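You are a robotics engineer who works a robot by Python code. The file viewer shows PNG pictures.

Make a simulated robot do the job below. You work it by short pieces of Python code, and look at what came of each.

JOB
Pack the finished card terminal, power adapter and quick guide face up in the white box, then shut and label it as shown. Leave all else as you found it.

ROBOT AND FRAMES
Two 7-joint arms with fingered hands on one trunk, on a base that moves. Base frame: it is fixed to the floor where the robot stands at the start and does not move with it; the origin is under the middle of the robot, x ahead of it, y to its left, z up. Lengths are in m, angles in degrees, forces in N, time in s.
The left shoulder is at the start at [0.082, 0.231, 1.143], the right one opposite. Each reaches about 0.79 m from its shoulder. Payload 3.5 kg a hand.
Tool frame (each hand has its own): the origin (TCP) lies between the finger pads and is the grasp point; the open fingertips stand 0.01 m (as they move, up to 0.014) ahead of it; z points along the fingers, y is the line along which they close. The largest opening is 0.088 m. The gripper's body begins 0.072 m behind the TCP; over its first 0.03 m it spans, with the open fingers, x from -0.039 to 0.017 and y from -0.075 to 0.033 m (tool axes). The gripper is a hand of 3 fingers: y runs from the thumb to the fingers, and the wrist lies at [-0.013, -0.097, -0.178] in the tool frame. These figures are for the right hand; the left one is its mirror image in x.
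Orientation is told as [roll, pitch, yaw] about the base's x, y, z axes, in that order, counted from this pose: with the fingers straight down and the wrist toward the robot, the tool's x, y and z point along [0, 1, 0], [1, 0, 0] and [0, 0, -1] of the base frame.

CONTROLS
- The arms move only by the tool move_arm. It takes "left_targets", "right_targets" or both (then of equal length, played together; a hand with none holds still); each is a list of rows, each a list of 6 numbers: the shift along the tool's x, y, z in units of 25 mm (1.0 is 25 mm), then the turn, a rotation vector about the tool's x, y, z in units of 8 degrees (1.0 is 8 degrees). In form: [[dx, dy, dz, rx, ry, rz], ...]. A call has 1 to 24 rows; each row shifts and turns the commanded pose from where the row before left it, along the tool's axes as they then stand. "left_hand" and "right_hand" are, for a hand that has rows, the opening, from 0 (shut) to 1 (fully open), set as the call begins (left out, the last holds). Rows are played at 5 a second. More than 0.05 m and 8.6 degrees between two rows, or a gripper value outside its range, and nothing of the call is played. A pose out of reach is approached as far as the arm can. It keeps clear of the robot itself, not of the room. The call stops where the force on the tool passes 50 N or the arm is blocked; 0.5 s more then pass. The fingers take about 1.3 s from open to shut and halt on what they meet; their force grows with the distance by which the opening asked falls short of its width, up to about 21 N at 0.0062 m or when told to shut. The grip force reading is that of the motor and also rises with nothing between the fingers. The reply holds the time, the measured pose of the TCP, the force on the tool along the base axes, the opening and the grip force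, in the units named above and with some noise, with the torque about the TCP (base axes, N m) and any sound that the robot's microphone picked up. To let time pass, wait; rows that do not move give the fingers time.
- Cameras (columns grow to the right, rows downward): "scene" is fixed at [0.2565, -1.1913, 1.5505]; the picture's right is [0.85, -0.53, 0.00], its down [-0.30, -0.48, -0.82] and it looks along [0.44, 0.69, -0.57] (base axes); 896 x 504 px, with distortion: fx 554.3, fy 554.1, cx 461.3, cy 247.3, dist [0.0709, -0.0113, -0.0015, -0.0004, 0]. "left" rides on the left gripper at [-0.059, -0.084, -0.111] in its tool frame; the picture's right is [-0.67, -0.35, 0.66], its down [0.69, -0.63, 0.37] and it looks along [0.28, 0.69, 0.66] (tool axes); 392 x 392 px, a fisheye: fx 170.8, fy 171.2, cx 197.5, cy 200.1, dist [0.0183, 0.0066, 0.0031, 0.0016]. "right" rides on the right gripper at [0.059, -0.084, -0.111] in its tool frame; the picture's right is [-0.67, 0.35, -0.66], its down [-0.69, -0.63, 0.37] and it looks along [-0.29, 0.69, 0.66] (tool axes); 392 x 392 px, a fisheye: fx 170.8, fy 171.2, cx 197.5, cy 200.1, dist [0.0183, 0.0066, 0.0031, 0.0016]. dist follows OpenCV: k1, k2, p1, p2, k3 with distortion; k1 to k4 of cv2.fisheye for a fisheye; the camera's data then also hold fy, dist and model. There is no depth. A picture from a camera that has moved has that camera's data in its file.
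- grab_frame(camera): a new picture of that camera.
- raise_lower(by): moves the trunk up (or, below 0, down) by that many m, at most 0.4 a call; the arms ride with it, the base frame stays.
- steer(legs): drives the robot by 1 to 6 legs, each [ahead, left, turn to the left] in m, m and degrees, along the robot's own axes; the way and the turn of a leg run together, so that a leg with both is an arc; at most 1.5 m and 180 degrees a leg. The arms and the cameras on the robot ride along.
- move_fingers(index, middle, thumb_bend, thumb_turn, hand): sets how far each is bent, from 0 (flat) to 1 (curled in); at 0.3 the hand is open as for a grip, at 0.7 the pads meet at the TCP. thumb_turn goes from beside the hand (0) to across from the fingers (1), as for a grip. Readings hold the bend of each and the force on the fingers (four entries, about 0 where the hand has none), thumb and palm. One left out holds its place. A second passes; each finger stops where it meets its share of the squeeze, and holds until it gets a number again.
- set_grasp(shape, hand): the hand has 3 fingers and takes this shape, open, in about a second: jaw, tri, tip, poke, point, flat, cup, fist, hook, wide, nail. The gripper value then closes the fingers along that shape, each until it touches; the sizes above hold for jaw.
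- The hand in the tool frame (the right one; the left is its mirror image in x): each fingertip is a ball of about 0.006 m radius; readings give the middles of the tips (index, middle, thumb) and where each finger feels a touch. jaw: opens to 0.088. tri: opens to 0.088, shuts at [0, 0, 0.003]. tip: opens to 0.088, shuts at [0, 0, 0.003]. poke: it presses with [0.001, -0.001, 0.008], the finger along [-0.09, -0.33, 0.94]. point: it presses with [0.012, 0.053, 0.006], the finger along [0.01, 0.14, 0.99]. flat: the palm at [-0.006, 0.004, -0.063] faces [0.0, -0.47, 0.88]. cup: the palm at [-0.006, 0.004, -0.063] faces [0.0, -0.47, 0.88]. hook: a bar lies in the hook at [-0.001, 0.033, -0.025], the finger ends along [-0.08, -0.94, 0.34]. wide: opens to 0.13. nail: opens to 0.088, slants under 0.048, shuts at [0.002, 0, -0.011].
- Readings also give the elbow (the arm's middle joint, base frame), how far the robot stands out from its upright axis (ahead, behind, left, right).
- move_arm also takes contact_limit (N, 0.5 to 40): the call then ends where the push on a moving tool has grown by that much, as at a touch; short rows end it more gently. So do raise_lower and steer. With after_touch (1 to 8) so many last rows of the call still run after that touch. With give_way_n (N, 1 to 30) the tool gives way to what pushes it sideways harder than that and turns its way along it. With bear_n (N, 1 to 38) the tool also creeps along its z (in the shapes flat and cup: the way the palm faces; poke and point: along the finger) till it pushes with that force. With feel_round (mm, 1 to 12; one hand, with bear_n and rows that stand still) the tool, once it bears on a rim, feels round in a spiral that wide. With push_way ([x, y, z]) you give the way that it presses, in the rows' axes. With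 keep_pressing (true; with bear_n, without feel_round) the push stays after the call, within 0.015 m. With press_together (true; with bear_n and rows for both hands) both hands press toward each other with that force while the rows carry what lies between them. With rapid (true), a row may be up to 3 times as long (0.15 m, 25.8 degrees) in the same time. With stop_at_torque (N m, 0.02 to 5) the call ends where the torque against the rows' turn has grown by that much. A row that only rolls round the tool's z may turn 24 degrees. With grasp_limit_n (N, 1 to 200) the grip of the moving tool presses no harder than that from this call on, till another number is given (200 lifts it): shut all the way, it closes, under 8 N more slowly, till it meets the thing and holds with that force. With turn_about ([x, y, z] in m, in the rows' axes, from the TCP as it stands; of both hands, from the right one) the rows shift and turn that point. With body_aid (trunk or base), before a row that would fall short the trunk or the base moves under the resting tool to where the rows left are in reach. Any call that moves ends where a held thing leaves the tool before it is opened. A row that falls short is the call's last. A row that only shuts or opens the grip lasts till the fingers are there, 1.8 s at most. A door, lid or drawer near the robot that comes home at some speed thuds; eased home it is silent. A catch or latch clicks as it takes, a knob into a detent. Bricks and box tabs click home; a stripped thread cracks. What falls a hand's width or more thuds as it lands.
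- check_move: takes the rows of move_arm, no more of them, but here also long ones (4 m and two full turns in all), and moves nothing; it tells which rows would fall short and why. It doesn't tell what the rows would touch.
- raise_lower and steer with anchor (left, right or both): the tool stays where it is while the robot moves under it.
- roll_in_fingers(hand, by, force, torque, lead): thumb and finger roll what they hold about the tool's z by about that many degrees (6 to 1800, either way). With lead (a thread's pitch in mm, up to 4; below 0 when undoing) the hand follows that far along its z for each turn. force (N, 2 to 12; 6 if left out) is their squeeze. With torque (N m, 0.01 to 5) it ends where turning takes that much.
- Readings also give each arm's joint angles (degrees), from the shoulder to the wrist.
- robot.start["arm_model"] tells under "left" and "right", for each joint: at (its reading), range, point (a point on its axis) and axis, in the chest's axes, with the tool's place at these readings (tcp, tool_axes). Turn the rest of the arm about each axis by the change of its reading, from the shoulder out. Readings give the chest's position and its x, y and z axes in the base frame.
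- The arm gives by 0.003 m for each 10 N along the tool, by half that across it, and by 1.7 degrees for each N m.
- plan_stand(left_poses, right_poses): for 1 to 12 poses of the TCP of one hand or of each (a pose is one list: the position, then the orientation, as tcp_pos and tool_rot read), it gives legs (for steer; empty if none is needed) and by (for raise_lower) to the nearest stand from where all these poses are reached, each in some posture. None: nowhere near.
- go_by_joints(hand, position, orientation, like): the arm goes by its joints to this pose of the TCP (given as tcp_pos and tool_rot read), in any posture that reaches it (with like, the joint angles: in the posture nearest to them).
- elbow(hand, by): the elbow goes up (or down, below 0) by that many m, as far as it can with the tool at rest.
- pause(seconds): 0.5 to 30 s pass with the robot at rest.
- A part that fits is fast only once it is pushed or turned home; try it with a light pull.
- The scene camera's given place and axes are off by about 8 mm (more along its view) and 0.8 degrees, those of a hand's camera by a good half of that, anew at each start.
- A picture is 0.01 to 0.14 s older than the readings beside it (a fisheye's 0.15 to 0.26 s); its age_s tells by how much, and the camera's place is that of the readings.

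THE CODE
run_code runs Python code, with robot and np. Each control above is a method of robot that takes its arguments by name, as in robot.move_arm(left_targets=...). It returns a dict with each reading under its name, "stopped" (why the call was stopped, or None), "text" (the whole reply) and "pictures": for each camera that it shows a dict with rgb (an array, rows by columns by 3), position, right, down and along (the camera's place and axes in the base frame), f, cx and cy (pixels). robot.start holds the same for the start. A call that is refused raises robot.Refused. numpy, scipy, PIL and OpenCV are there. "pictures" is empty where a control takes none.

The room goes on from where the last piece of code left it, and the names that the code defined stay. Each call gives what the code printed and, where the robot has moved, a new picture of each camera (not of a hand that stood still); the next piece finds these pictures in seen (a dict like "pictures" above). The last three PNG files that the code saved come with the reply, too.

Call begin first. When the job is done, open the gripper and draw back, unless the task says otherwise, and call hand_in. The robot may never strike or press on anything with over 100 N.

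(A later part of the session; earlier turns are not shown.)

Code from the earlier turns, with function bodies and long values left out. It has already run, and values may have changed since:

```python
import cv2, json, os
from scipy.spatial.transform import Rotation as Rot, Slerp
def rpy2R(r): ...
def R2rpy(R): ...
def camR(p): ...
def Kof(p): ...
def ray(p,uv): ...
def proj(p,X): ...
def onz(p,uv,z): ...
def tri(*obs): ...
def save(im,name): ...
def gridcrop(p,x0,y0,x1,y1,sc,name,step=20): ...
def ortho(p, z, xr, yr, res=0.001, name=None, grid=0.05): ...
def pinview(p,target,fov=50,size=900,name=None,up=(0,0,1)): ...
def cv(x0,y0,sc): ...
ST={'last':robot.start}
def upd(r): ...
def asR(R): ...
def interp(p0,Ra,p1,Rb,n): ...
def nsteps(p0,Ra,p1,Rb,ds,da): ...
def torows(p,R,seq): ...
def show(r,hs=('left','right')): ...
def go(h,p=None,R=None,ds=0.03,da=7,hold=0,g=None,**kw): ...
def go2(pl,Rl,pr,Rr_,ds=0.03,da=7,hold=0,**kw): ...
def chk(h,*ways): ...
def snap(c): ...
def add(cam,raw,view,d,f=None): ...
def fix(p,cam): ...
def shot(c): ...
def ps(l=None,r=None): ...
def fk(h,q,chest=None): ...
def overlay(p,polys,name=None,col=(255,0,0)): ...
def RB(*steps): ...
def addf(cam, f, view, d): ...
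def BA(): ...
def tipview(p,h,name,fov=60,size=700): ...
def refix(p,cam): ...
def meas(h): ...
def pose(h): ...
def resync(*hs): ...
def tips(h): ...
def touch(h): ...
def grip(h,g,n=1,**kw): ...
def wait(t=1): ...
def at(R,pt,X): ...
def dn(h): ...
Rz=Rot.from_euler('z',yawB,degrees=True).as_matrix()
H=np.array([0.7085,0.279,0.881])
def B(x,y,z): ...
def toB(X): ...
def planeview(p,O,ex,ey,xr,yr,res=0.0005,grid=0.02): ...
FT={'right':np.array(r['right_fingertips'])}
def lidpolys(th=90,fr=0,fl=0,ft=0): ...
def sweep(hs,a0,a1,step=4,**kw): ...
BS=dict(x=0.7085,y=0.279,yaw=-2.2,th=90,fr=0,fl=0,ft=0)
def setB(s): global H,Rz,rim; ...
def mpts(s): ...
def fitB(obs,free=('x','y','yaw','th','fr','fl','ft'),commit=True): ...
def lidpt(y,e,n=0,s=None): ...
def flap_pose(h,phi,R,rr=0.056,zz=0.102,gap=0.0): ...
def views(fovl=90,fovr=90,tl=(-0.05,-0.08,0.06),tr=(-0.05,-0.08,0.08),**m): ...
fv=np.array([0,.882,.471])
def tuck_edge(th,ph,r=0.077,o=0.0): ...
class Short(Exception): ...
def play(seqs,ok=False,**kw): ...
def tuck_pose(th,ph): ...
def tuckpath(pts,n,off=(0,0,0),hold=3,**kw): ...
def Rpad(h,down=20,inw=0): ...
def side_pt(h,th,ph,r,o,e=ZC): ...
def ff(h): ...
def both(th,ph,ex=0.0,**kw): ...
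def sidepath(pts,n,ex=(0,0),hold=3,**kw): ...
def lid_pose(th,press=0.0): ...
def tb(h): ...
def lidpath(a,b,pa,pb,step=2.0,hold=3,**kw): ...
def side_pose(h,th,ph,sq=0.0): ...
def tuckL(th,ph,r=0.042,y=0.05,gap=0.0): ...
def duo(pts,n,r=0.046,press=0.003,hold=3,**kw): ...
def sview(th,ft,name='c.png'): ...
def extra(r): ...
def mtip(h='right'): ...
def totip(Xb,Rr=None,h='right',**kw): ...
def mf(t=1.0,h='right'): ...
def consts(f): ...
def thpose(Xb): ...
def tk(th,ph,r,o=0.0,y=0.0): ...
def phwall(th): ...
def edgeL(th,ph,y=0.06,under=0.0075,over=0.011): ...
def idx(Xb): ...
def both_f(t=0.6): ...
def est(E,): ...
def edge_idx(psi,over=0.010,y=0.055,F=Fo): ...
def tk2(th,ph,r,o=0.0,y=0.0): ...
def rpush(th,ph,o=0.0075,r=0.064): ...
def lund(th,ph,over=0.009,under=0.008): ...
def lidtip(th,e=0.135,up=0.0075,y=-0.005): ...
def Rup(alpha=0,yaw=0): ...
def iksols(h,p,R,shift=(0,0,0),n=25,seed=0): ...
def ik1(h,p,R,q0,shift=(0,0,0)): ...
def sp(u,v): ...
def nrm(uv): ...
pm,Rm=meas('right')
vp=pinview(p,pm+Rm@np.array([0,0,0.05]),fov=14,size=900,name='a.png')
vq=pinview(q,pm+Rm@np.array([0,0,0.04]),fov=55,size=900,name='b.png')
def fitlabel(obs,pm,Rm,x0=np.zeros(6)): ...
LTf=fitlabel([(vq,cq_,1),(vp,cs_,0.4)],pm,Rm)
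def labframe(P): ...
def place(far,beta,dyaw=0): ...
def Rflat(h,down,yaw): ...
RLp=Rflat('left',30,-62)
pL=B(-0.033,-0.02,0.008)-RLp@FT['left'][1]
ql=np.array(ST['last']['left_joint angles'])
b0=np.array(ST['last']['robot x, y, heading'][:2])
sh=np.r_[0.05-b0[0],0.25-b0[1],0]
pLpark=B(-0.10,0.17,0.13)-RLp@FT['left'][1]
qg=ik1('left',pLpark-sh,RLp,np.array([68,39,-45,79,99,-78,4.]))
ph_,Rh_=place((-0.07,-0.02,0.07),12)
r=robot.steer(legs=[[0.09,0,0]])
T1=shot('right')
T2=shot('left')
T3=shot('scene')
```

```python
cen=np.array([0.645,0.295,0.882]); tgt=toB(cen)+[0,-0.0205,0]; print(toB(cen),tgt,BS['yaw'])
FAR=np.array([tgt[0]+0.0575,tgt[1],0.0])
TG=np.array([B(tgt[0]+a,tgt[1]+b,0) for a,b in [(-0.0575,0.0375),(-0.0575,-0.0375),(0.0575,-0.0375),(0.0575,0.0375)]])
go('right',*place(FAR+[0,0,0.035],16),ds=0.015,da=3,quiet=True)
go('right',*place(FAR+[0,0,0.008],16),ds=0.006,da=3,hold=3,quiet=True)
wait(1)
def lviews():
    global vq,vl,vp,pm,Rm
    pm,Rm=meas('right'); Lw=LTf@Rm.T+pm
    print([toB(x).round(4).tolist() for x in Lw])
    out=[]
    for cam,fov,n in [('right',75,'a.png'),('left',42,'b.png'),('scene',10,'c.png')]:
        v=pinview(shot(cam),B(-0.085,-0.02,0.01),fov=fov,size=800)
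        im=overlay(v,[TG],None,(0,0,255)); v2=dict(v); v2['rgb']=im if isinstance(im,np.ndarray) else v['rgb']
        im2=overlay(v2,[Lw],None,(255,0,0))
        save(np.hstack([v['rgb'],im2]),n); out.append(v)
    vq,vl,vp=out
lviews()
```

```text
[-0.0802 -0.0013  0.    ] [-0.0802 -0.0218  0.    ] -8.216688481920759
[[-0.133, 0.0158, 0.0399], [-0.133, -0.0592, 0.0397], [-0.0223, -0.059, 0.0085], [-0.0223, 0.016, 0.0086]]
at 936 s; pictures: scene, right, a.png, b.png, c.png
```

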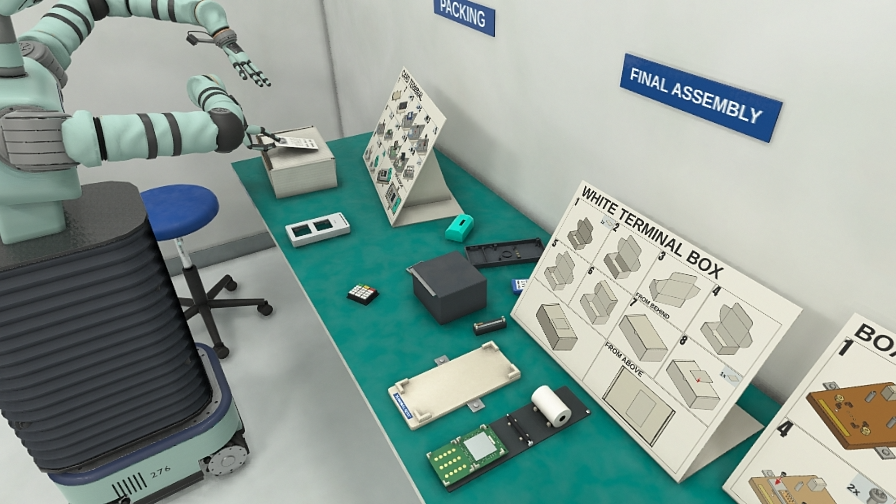

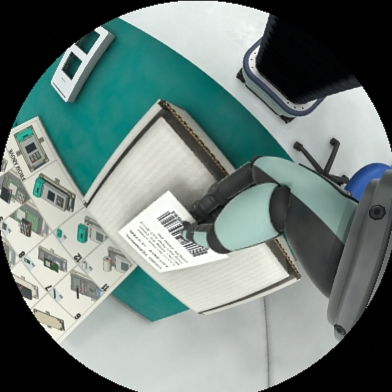

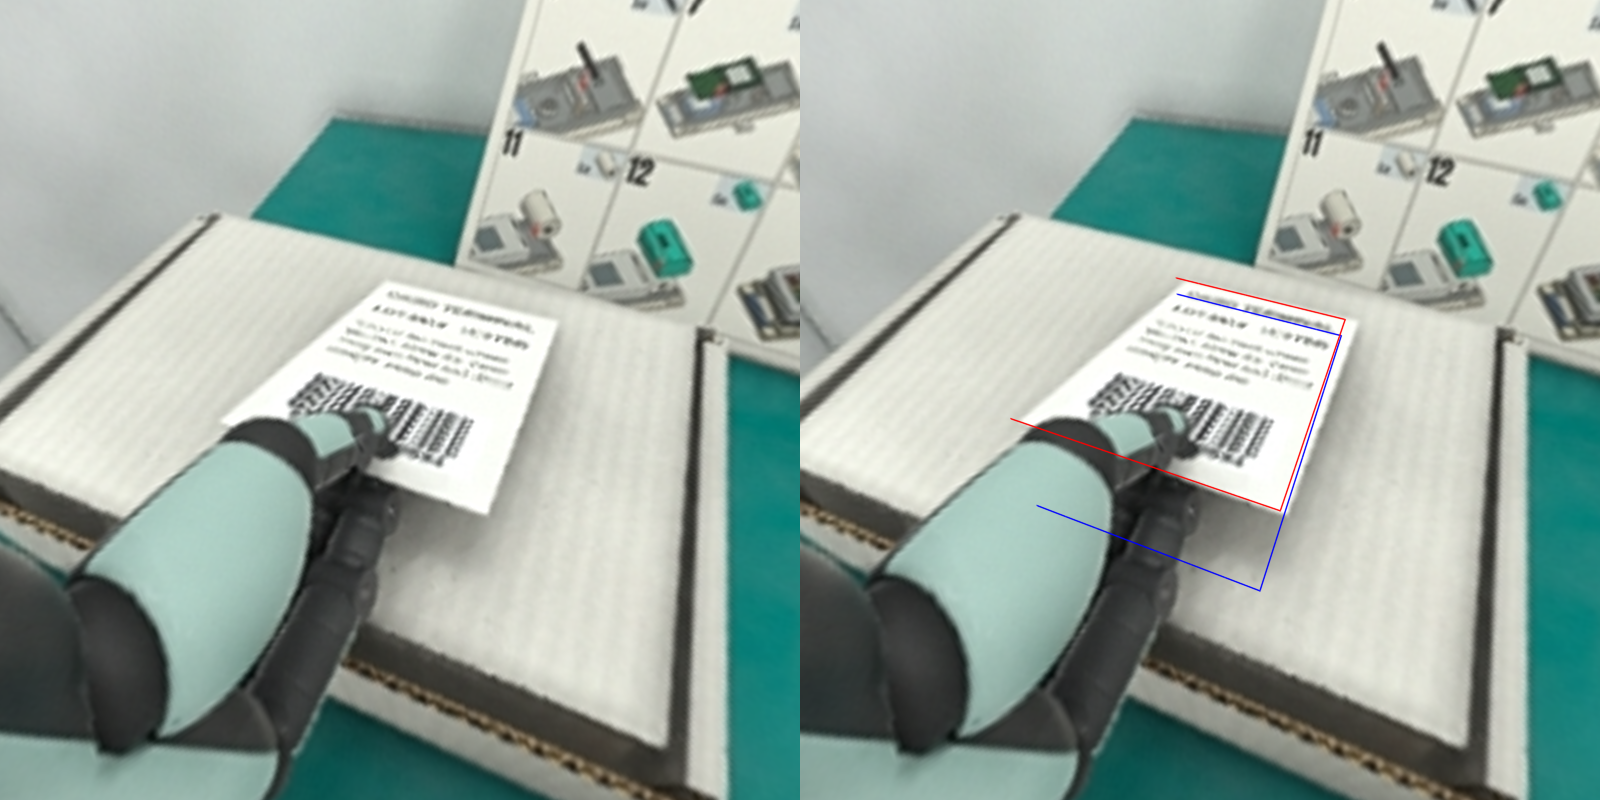

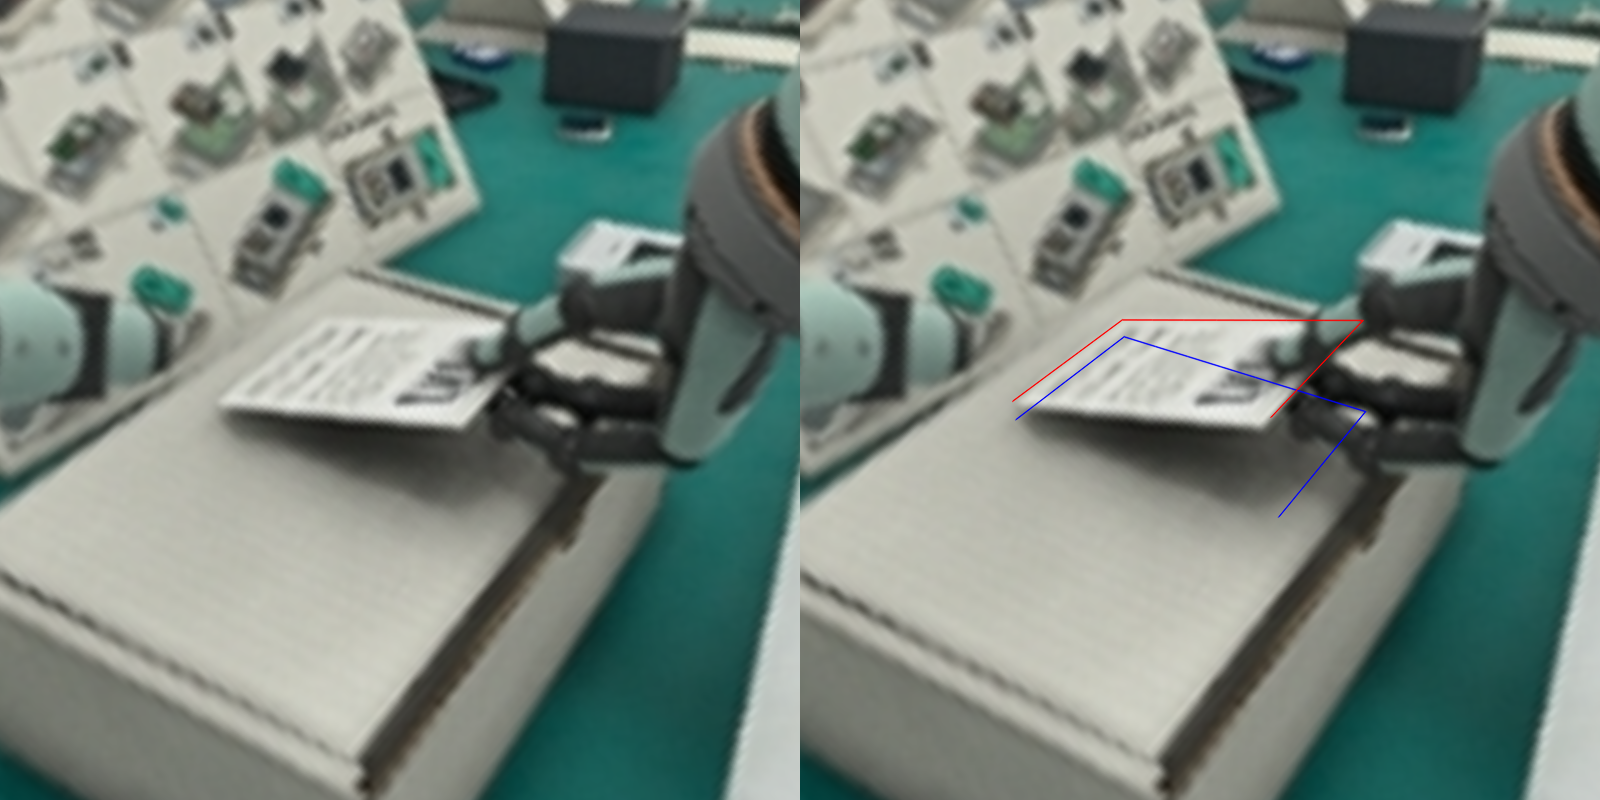

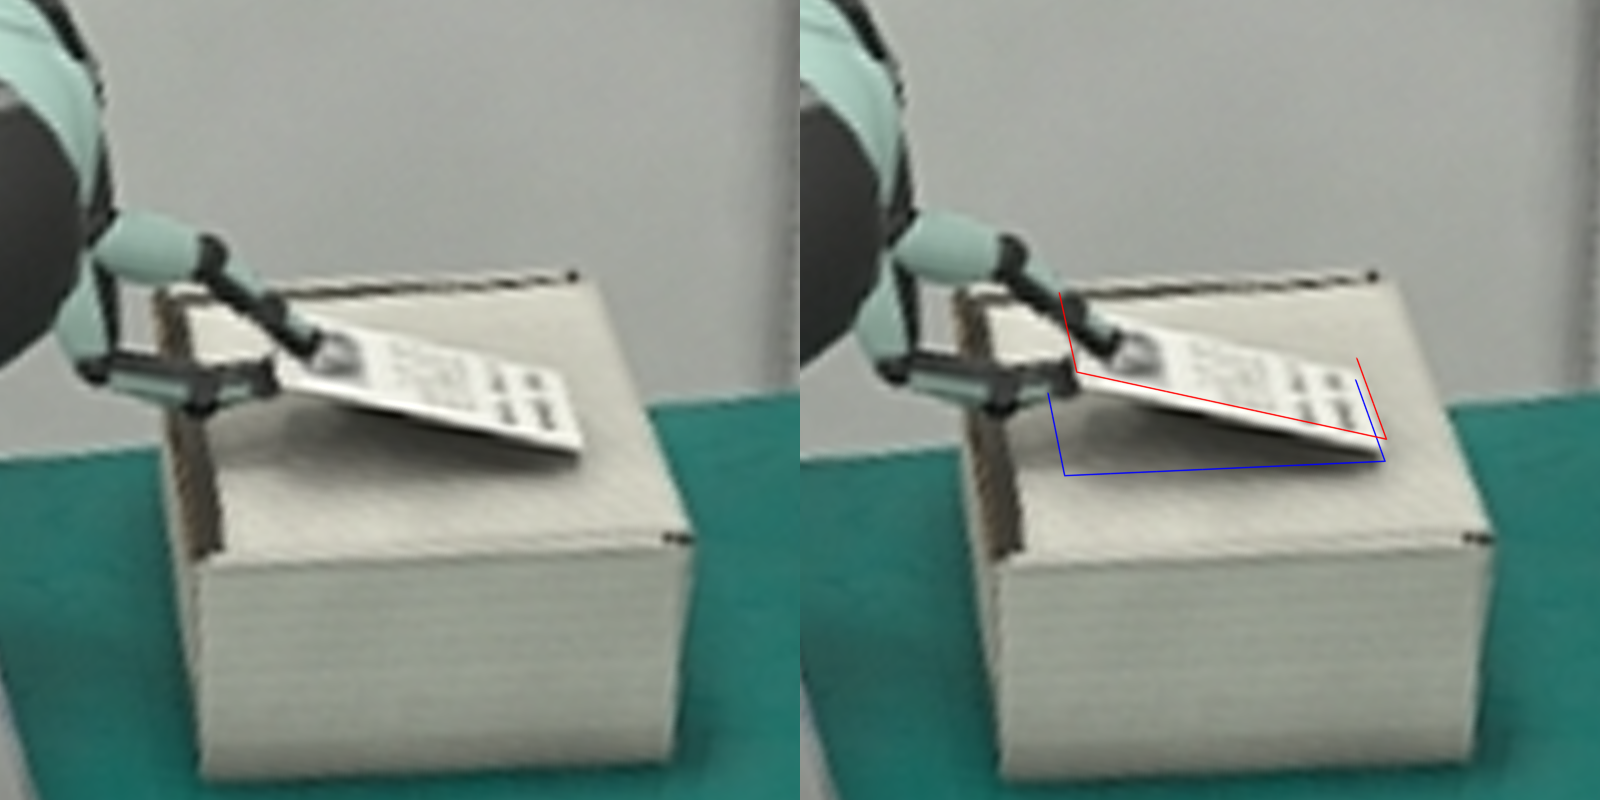

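```python
cq2=[(221,421),(488,515),(558,321),(386,281)]; cl2=[(462,428),None,(326,319),(220,406)]; cs2=[None,(277,383),(582,452),(557,367)]
for ob in [[(vq,cq2,1)],[(vq,cq2,1),(vl,cl2,0.6),(vp,cs2,0.4)]]:
    P_=fitlabel(ob,pm,Rm); print(P_.round(4).tolist()); print([toB(x).round(4).tolist() for x in P_@Rm.T+pm])
def boxortho(T,name,z=0.882,res=0.0003):
    xs=np.arange(0.02,-0.19,-res); ys=np.arange(0.15,-0.15,-res)
    Xg,Yg=np.meshgrid(xs,ys,indexing='ij'); W=np.stack([Xg,Yg,np.full_like(Xg,z-0.882)],-1)@Rz.T+H
    uv=proj(T,W).astype(np.float32); im=cv2.remap(T['rgb'],uv[...,0],uv[...,1],cv2.INTER_CUBIC)
    for x in np.arange(0.0,-0.19,-0.02):
        v=int(round((0.02-x)/res)); cv2.putText(im,'%.2f'%x,(0,v),0,0.35,(255,0,0))
        for y in np.arange(0.14,-0.15,-0.02):
            u=int(round((0.15-y)/res)); cv2.drawMarker(im,(u,v),(255,0,0),cv2.MARKER_CROSS,5)
            if x==0: cv2.putText(im,'%.2f'%y,(u-12,10),0,0.35,(255,0,0))
    save(im,name); return im
T1=shot('right'); boxortho(T1,'a.png'); T2=shot('left'); boxortho(T2,'b.png')
pm1,Rm1=meas('right'); v1=pinview(T1,B(-0.085,-0.02,0.01),fov=75,size=800)
save(overlay(v1,[LTf@Rm1.T+pm1],None),'c.png')
```

```text
[ 3.6 -0.3  6.2] 0.27
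[[-0.0374, -0.0033, -0.0089], [0.0372, 0.0048, -0.0083], [0.037, -0.0024, 0.1065], [-0.0375, -0.0105, 0.1059]]
[[-0.1325, 0.0135, 0.0389], [-0.1337, -0.0615, 0.0407], [-0.023, -0.0641, 0.0097], [-0.0218, 0.0109, 0.0078]]
[ 3.1 -0.2  6. ] 2.08
[[-0.0383, -0.0028, -0.0076], [0.0363, 0.005, -0.0072], [0.0363, -0.0013, 0.1077], [-0.0383, -0.0091, 0.1072]]
[[-0.1314, 0.0143, 0.0379], [-0.1327, -0.0607, 0.0401], [-0.0223, -0.0635, 0.0082], [-0.021, 0.0114, 0.006]]
at 936 s; pictures: a.png, b.png, c.png
```

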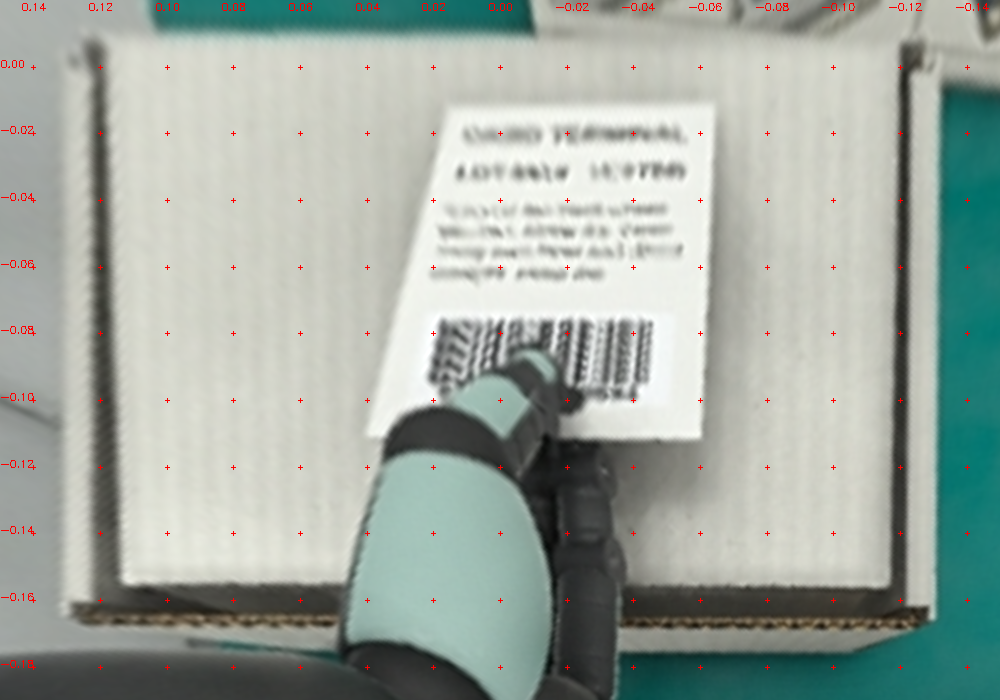

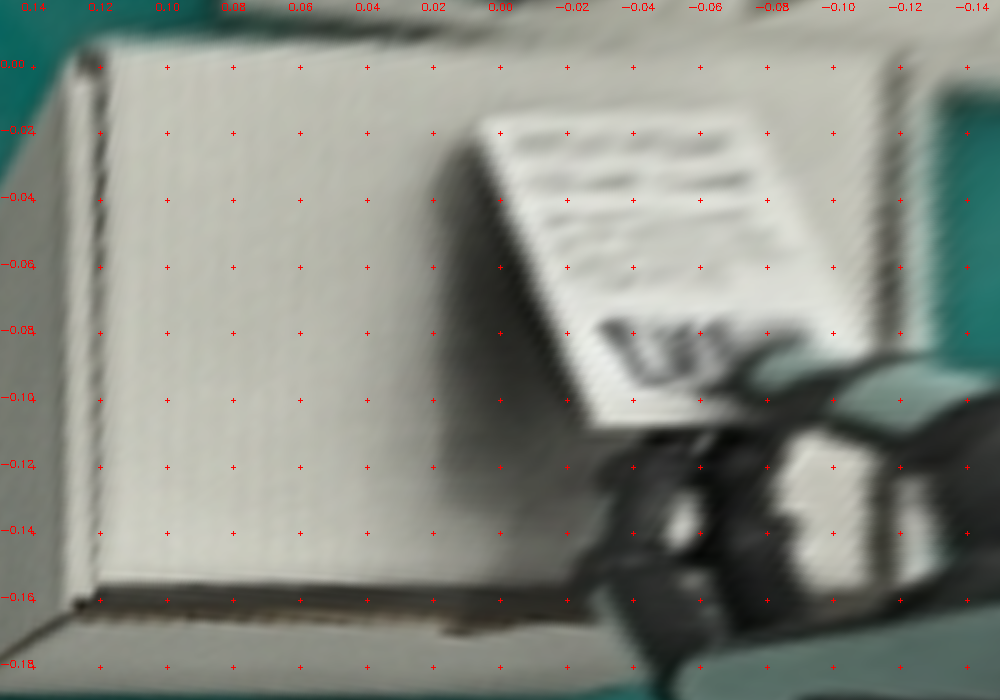

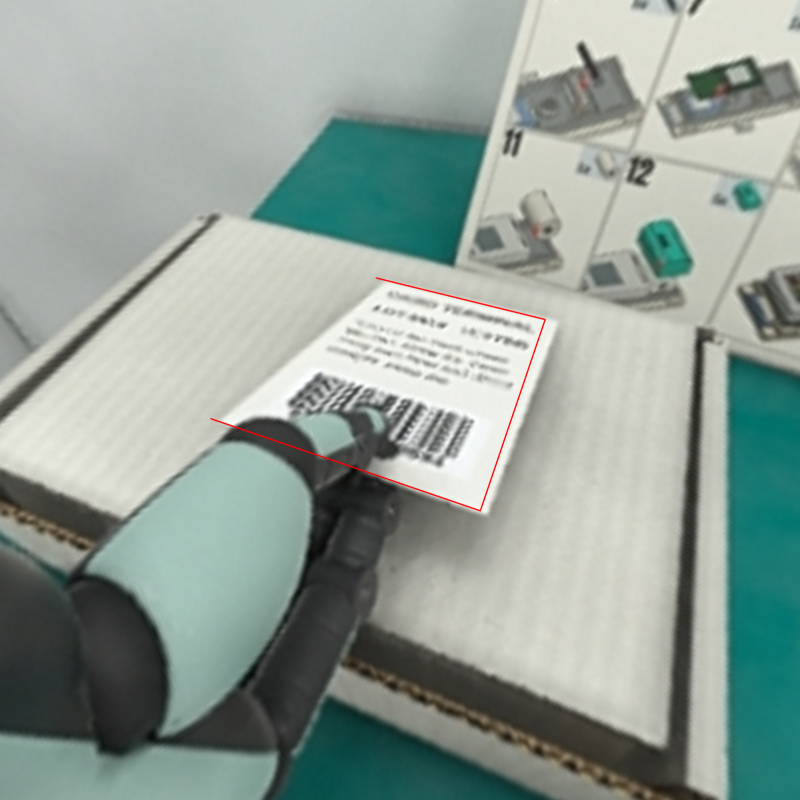

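```python
LTf=P_.copy(); LF,LR=labframe(LTf)
FAR=np.array([-0.080+0.0575,-0.021,0.0])
TG=np.array([B(-0.080+a,-0.021+b,0) for a,b in [(-0.0575,0.0375),(-0.0575,-0.0375),(0.0575,-0.0375),(0.0575,0.0375),(-0.0575,0.0375)]])
go('right',*place(FAR+[0,0,0.008],16),ds=0.003,da=1,hold=2,quiet=True)
f0=mf(1)
for z in [0.005,0.003,0.001]:
    r_=go('right',*place(FAR+[0,0,z],16),ds=0.002,quiet=True); extra(r_)
    f_=mf(0.6)-f0; print(z,f_,ST['last']['right_finger forces'],tb('right'))
    if np.linalg.norm(f_)>2: break
lviews()
```

```text
0.005 [ 0.29 -0.21 -0.08] [5.4, 4.0, 0.0, 0.0, 9.4, 0.0] [array([-0.124, -0.03 ,  0.033]), array([-0.124, -0.015,  0.035]), array([-0.125, -0.024,  0.035])]
0.003 [-0.06  0.33 -0.28] [5.4, 4.0, 0.1, 0.0, 9.5, 0.1] [array([-0.123, -0.028,  0.032]), array([-0.124, -0.013,  0.032]), array([-0.124, -0.022,  0.034])]
0.001 [0.39 0.03 0.17] [5.4, 4.0, 0.1, 0.0, 9.4, 0.0] [array([-0.121, -0.027,  0.031]), array([-0.121, -0.012,  0.031]), array([-0.121, -0.021,  0.032])]
[[-0.1311, 0.0174, 0.0333], [-0.1308, -0.0576, 0.0333], [-0.0204, -0.0572, 0.0013], [-0.0207, 0.0178, 0.0013]]
at 942 s; pictures: scene, right, a.png, b.png, c.png
```

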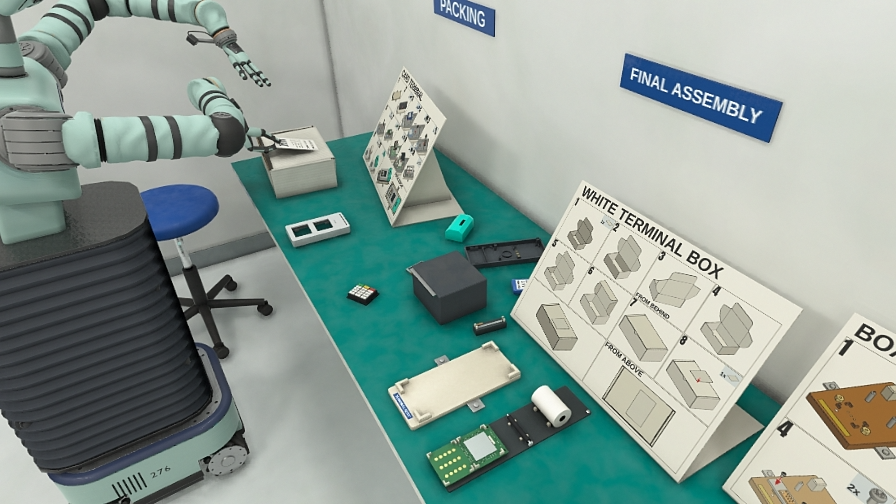

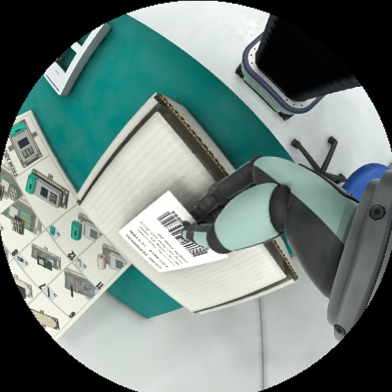

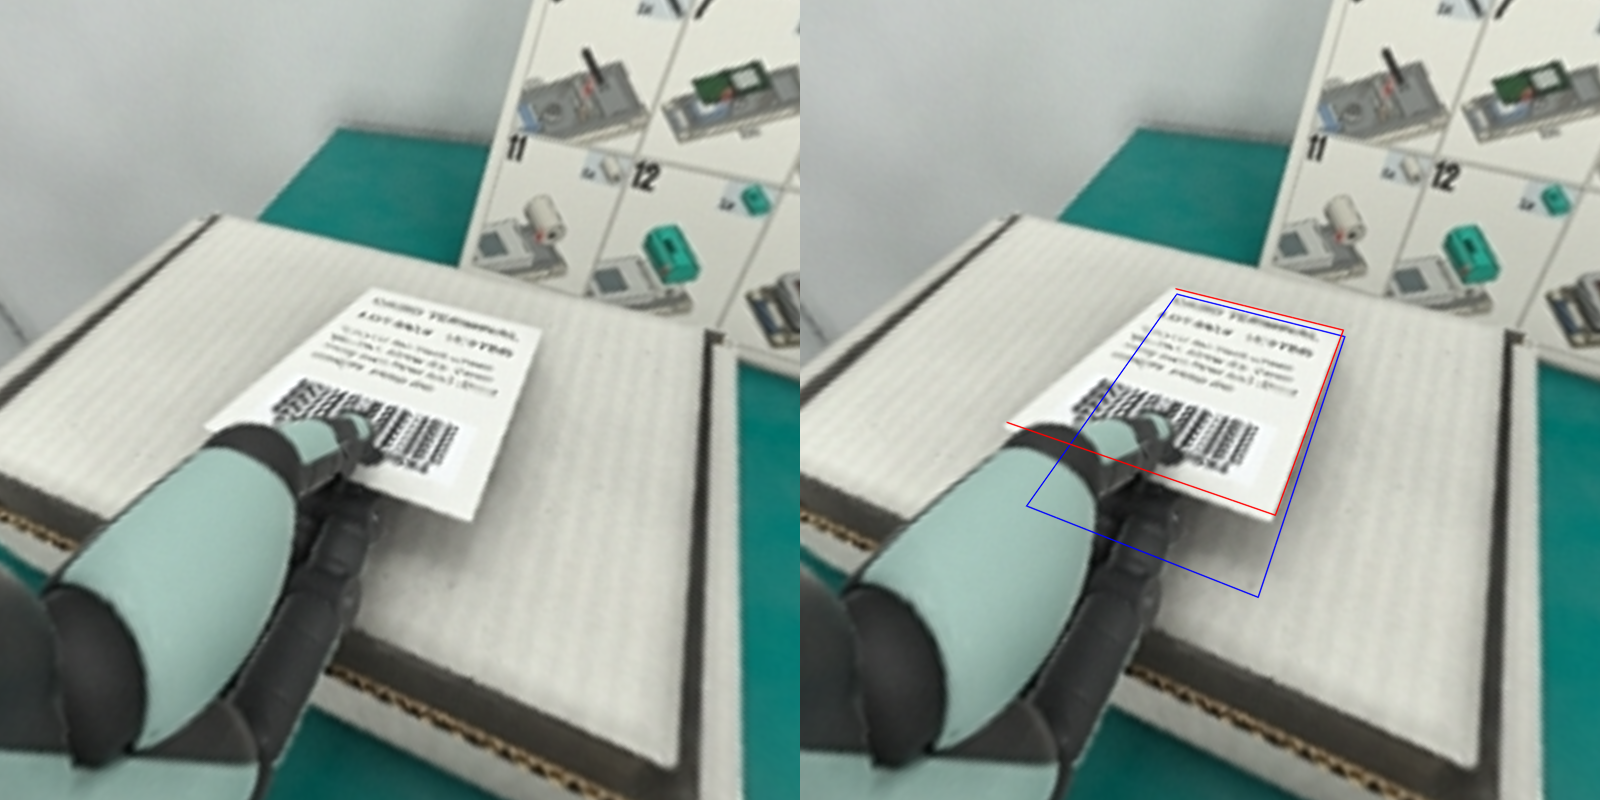

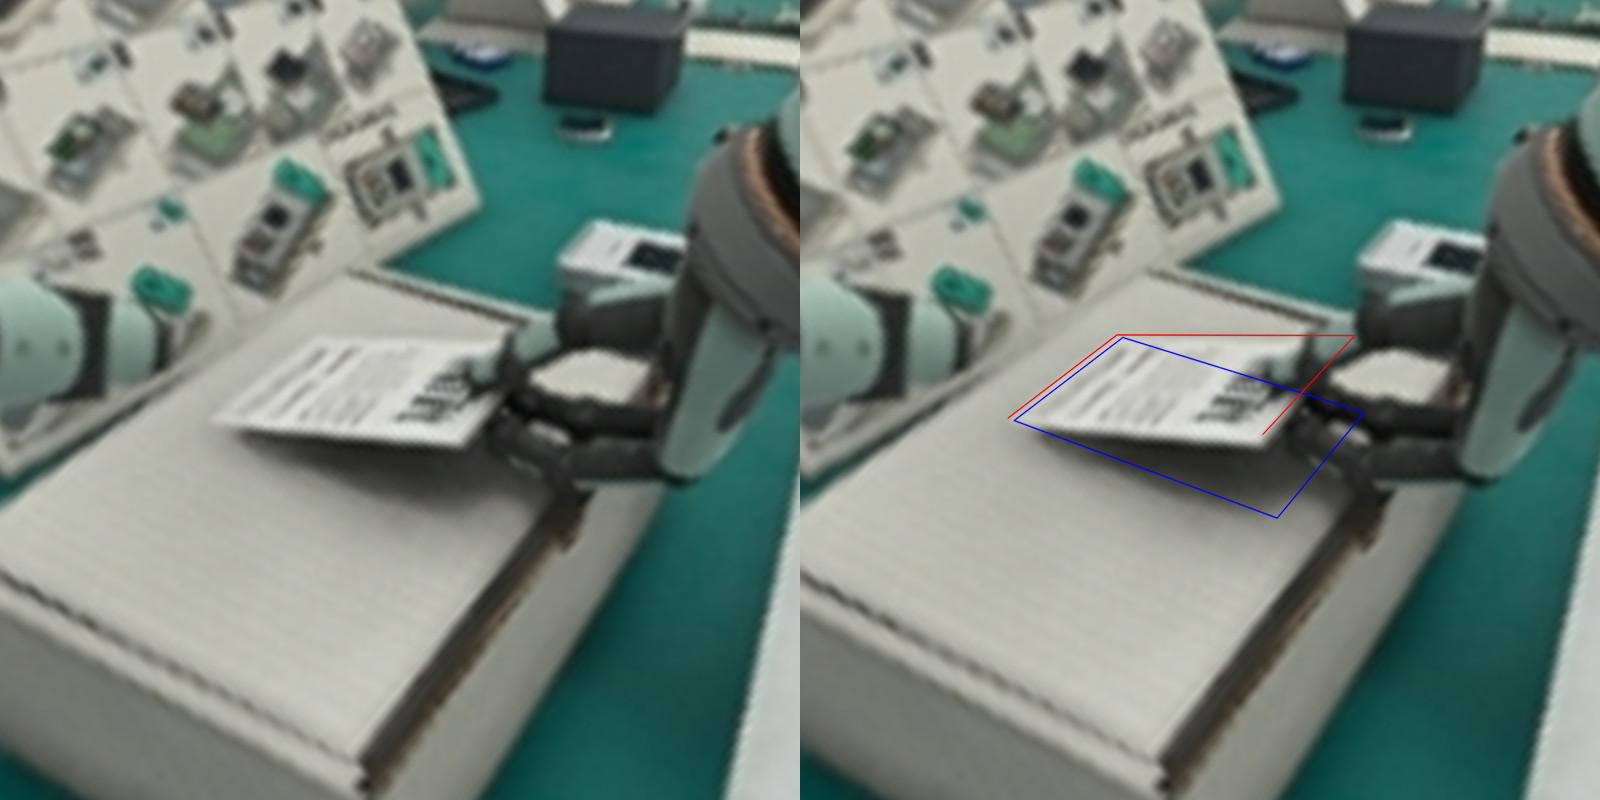

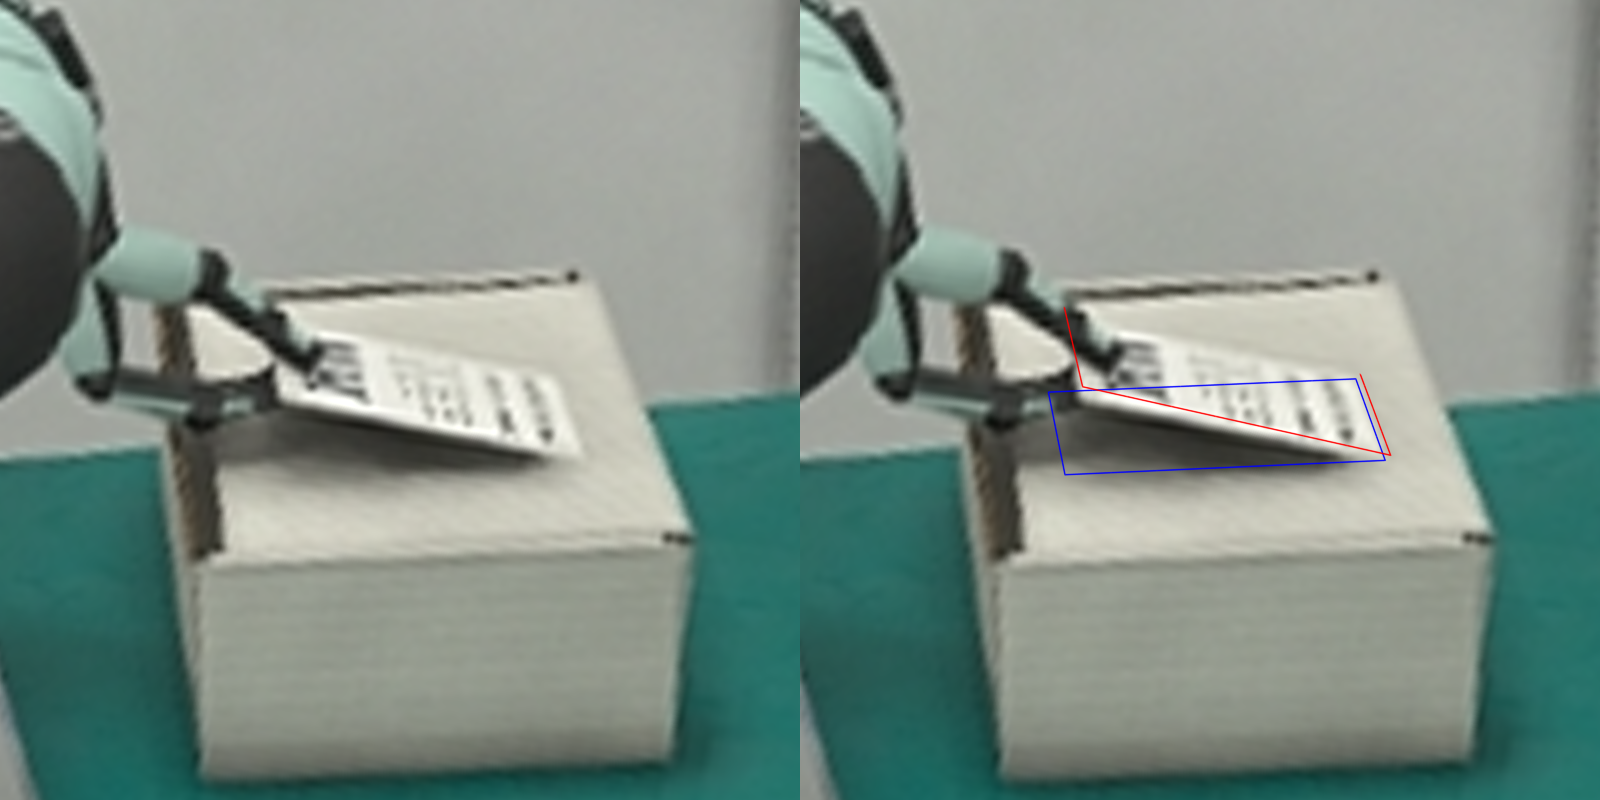

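```python
d_=RLp@fv
RL2=Rot.from_rotvec(np.radians(-22)*d_).as_matrix()@RLp
def ltip(Xb,R=None):
    R=RL2 if R is None else R
    return B(*Xb)-R@FT['left'][1]
pp_=ltip((-0.028,-0.021,0.010)); print([toB(pp_+RL2@t).round(3) for t in FT['left']], toB(pp_+RL2@np.array([-0.059,-0.084,-0.111])).round(3), toB(pp_+RL2@np.array([0.013,-0.097,-0.178])).round(3))
print(toB(pm+Rm@np.array([-0.013,-0.097,-0.178])).round(3))
t_=chk('left',(ltip((-0.028,0.03,0.09)),RL2),(ltip((-0.028,-0.021,0.03)),RL2),(pp_,RL2))['text']
if 'every row is in reach' in t_ and (RL2@(FT['left'][0]-FT['left'][1]))[2]>0.008:
    go('left',ltip((-0.028,0.03,0.09)),RL2,ds=0.025,quiet=True)
    go('left',ltip((-0.028,-0.021,0.025)),RL2,ds=0.012,hold=3,quiet=True)
    print([toB(t).round(4) for t in tips('left')])
    lviews()
```

```text
[array([-0.042, -0.029,  0.024]), array([-0.028, -0.021,  0.01 ]), array([-0.077, -0.019,  0.05 ])] [-0.169  0.068  0.135] [-0.114  0.141  0.176]
[-0.26   0.003  0.181]
every row is in reach
left fingertips at the last pose, as now bent (base frame): [[0.676, 0.264, 0.902], [0.696, 0.266, 0.895], [0.646, 0.276, 0.934]]
[array([-0.0459, -0.0263,  0.0341]), array([-0.0256, -0.0213,  0.0274]), array([-0.077 , -0.0192,  0.0669])]
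[[-0.1312, 0.0174, 0.0335], [-0.1309, -0.0576, 0.0335], [-0.0204, -0.0572, 0.0017], [-0.0207, 0.0178, 0.0017]]
at 946 s; pictures: scene, left, a.png, b.png, c.png
```

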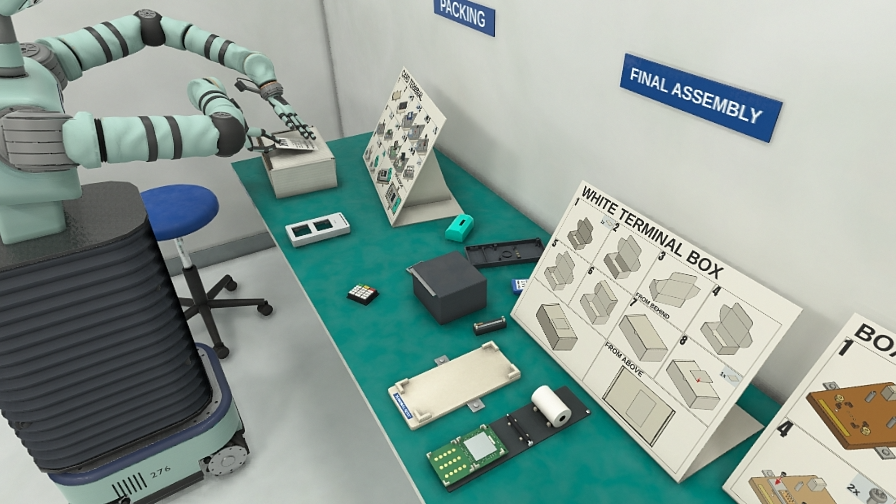

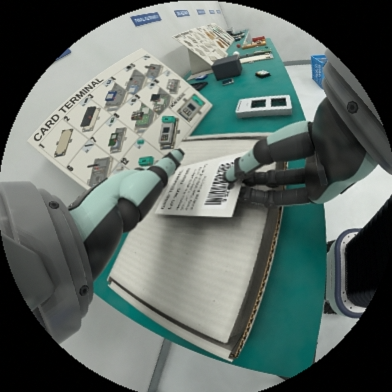

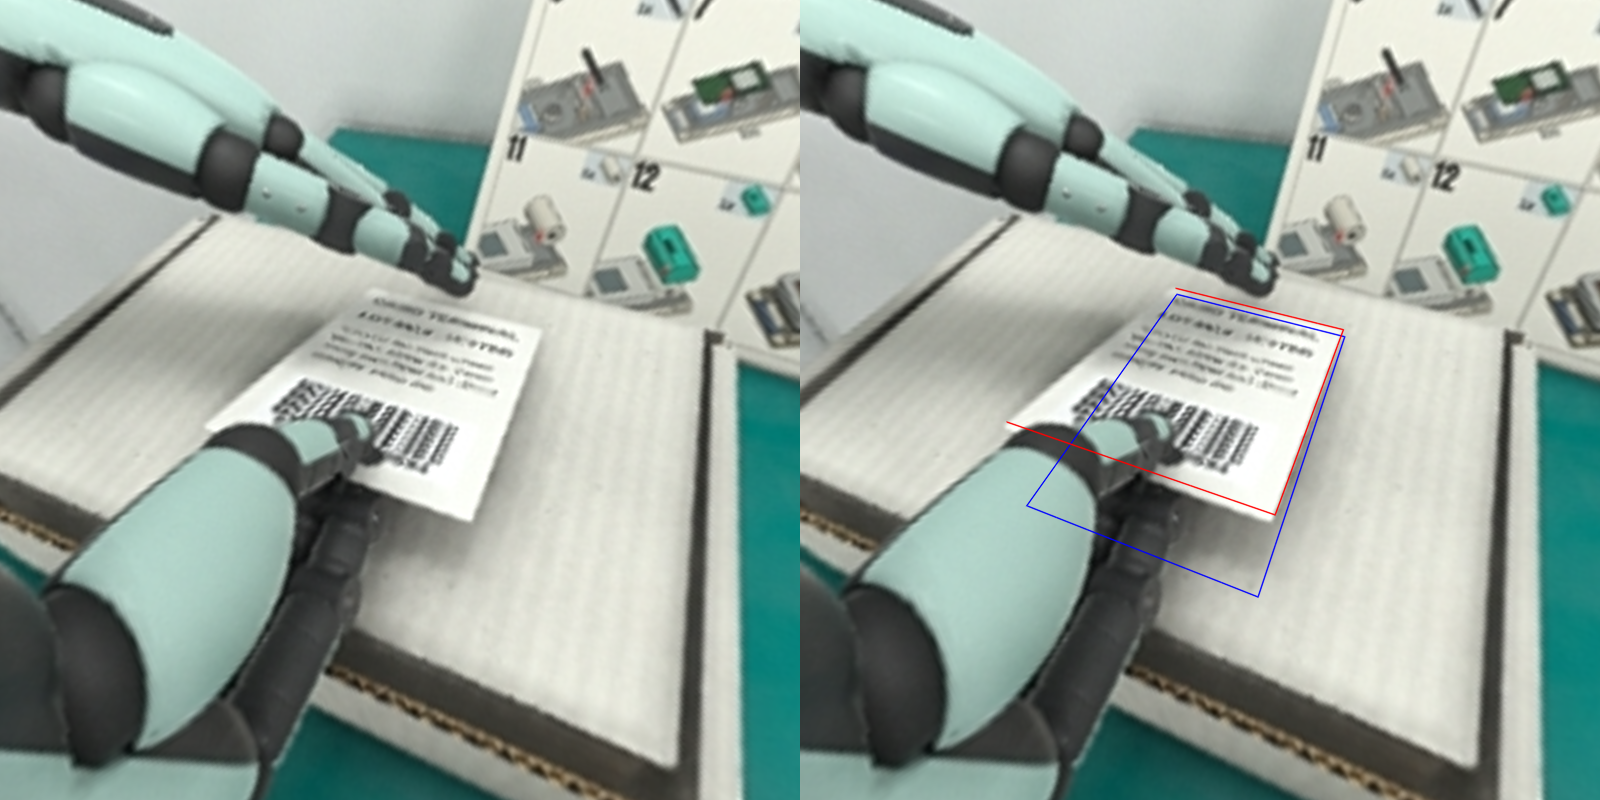

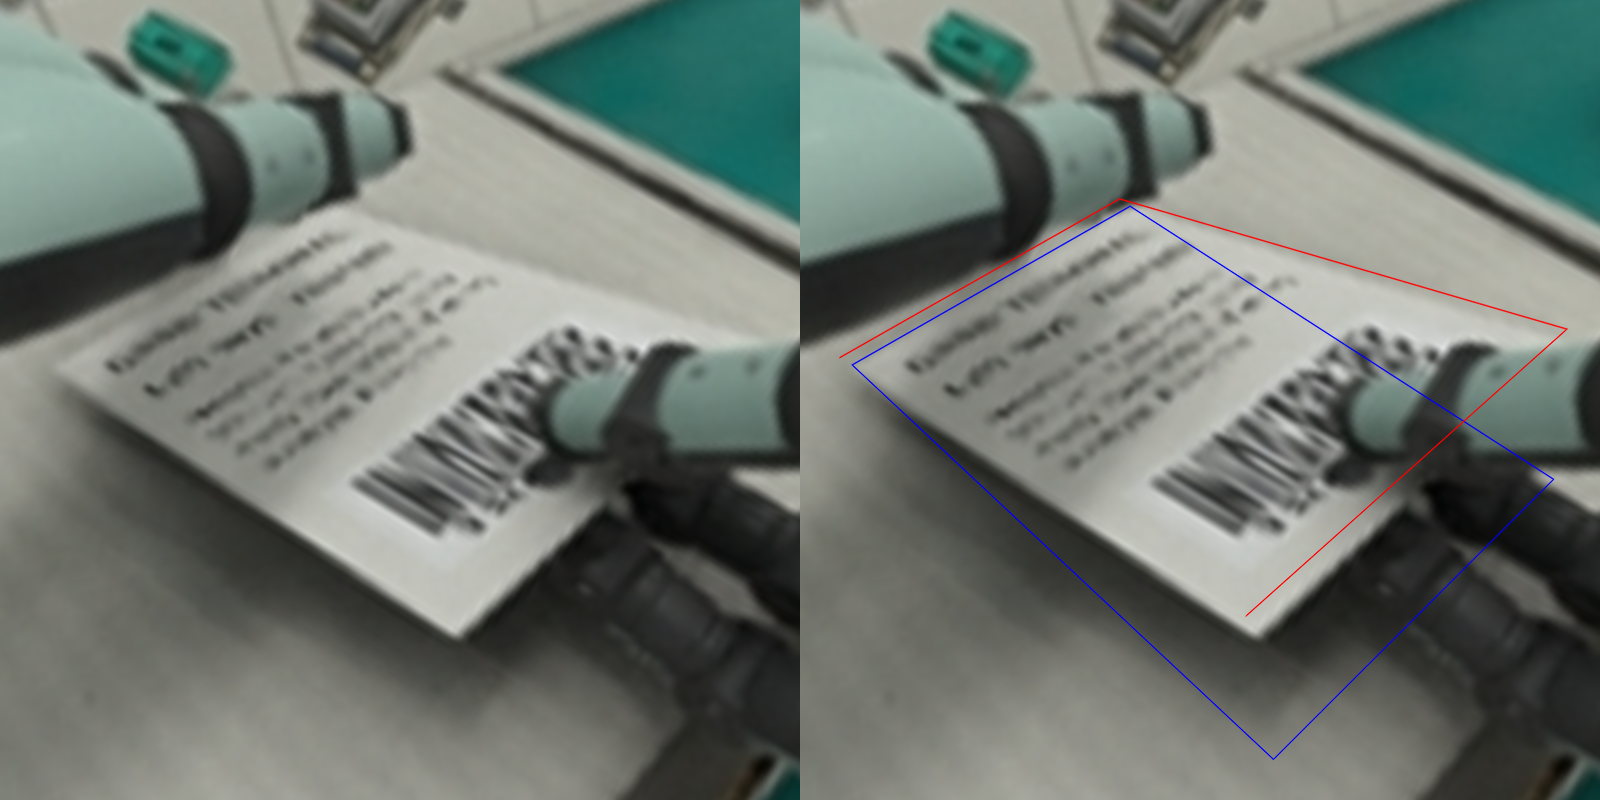

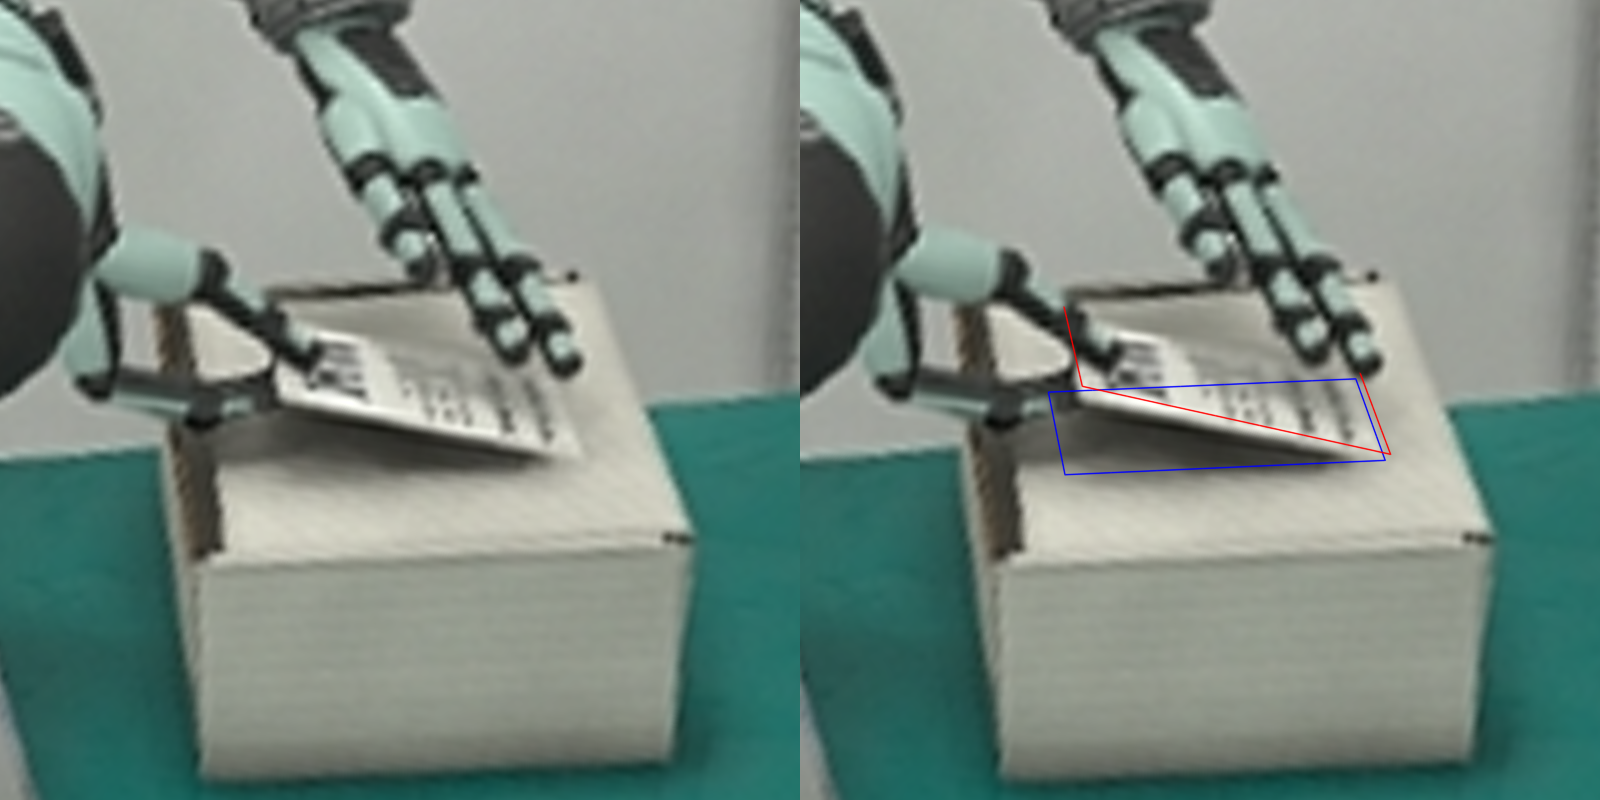

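```python
go('left',ltip((-0.032,-0.021,0.018)),RL2,ds=0.004,hold=2,quiet=True)
fl0=mf(1.0,'left'); fr0=np.array(ST['last']['right_mean force'])
for z in np.arange(0.014,0.002,-0.001):
    go('left',ltip((-0.032,-0.021,z)),RL2,quiet=True)
    a=both_f(); print(round(z,3),toB(tips('left')[1]),*a,ST['last']['left_finger forces'][:2],tb('left'))
    if ST['last']['left_finger forces'][1]>0.9 and a[0][2]>0.6: break
lviews()
```

```text
0.014 [-0.0283 -0.0206  0.017 ] [0.42 0.41 0.15] [-0.48 -0.1  -0.28] [0.1, 0.0] []
0.013 [-0.0288 -0.0215  0.0165] [-0.43  0.53 -0.24] [ 0.1  -0.45 -0.2 ] [0.0, 0.0] []
0.012 [-0.0286 -0.0214  0.016 ] [ 0.23  0.29 -0.03] [-0.32 -0.07 -0.07] [0.1, 0.2] []
0.011 [-0.0298 -0.0221  0.0134] [-0.23  0.43 -0.06] [-0.52 -0.19 -0.04] [0.0, 0.1] []
0.01 [-0.0292 -0.0217  0.0116] [0.13 0.43 0.21] [ 0.07 -0.1  -0.07] [0.0, 0.0] []
0.009 [-0.0301 -0.0228  0.011 ] [-0.07  0.24  0.17] [-0.12  0.13 -0.15] [0.1, 0.3] [None, array([-0.031, -0.024,  0.006]), None]
0.008 [-0.0301 -0.0201  0.0124] [-0.29  0.24  0.11] [-0.26 -0.06 -0.54] [0.0, 0.1] []
0.007 [-0.0279 -0.022   0.0103] [0.42 0.68 1.18] [-0.33 -0.23 -0.62] [0.1, 0.9] [None, array([-0.03 , -0.021,  0.005]), None]
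0.006 [-0.0285 -0.0213  0.009 ] [0.52 0.83 2.83] [-0.46 -0.17 -0.33] [0.0, 2.6] [None, array([-0.029, -0.021,  0.006]), None]
[[-0.1314, 0.0172, 0.0334], [-0.1309, -0.0578, 0.0334], [-0.0204, -0.0571, 0.0015], [-0.0209, 0.0179, 0.0016]]
at 958 s; pictures: scene, left, a.png, b.png, c.png
```

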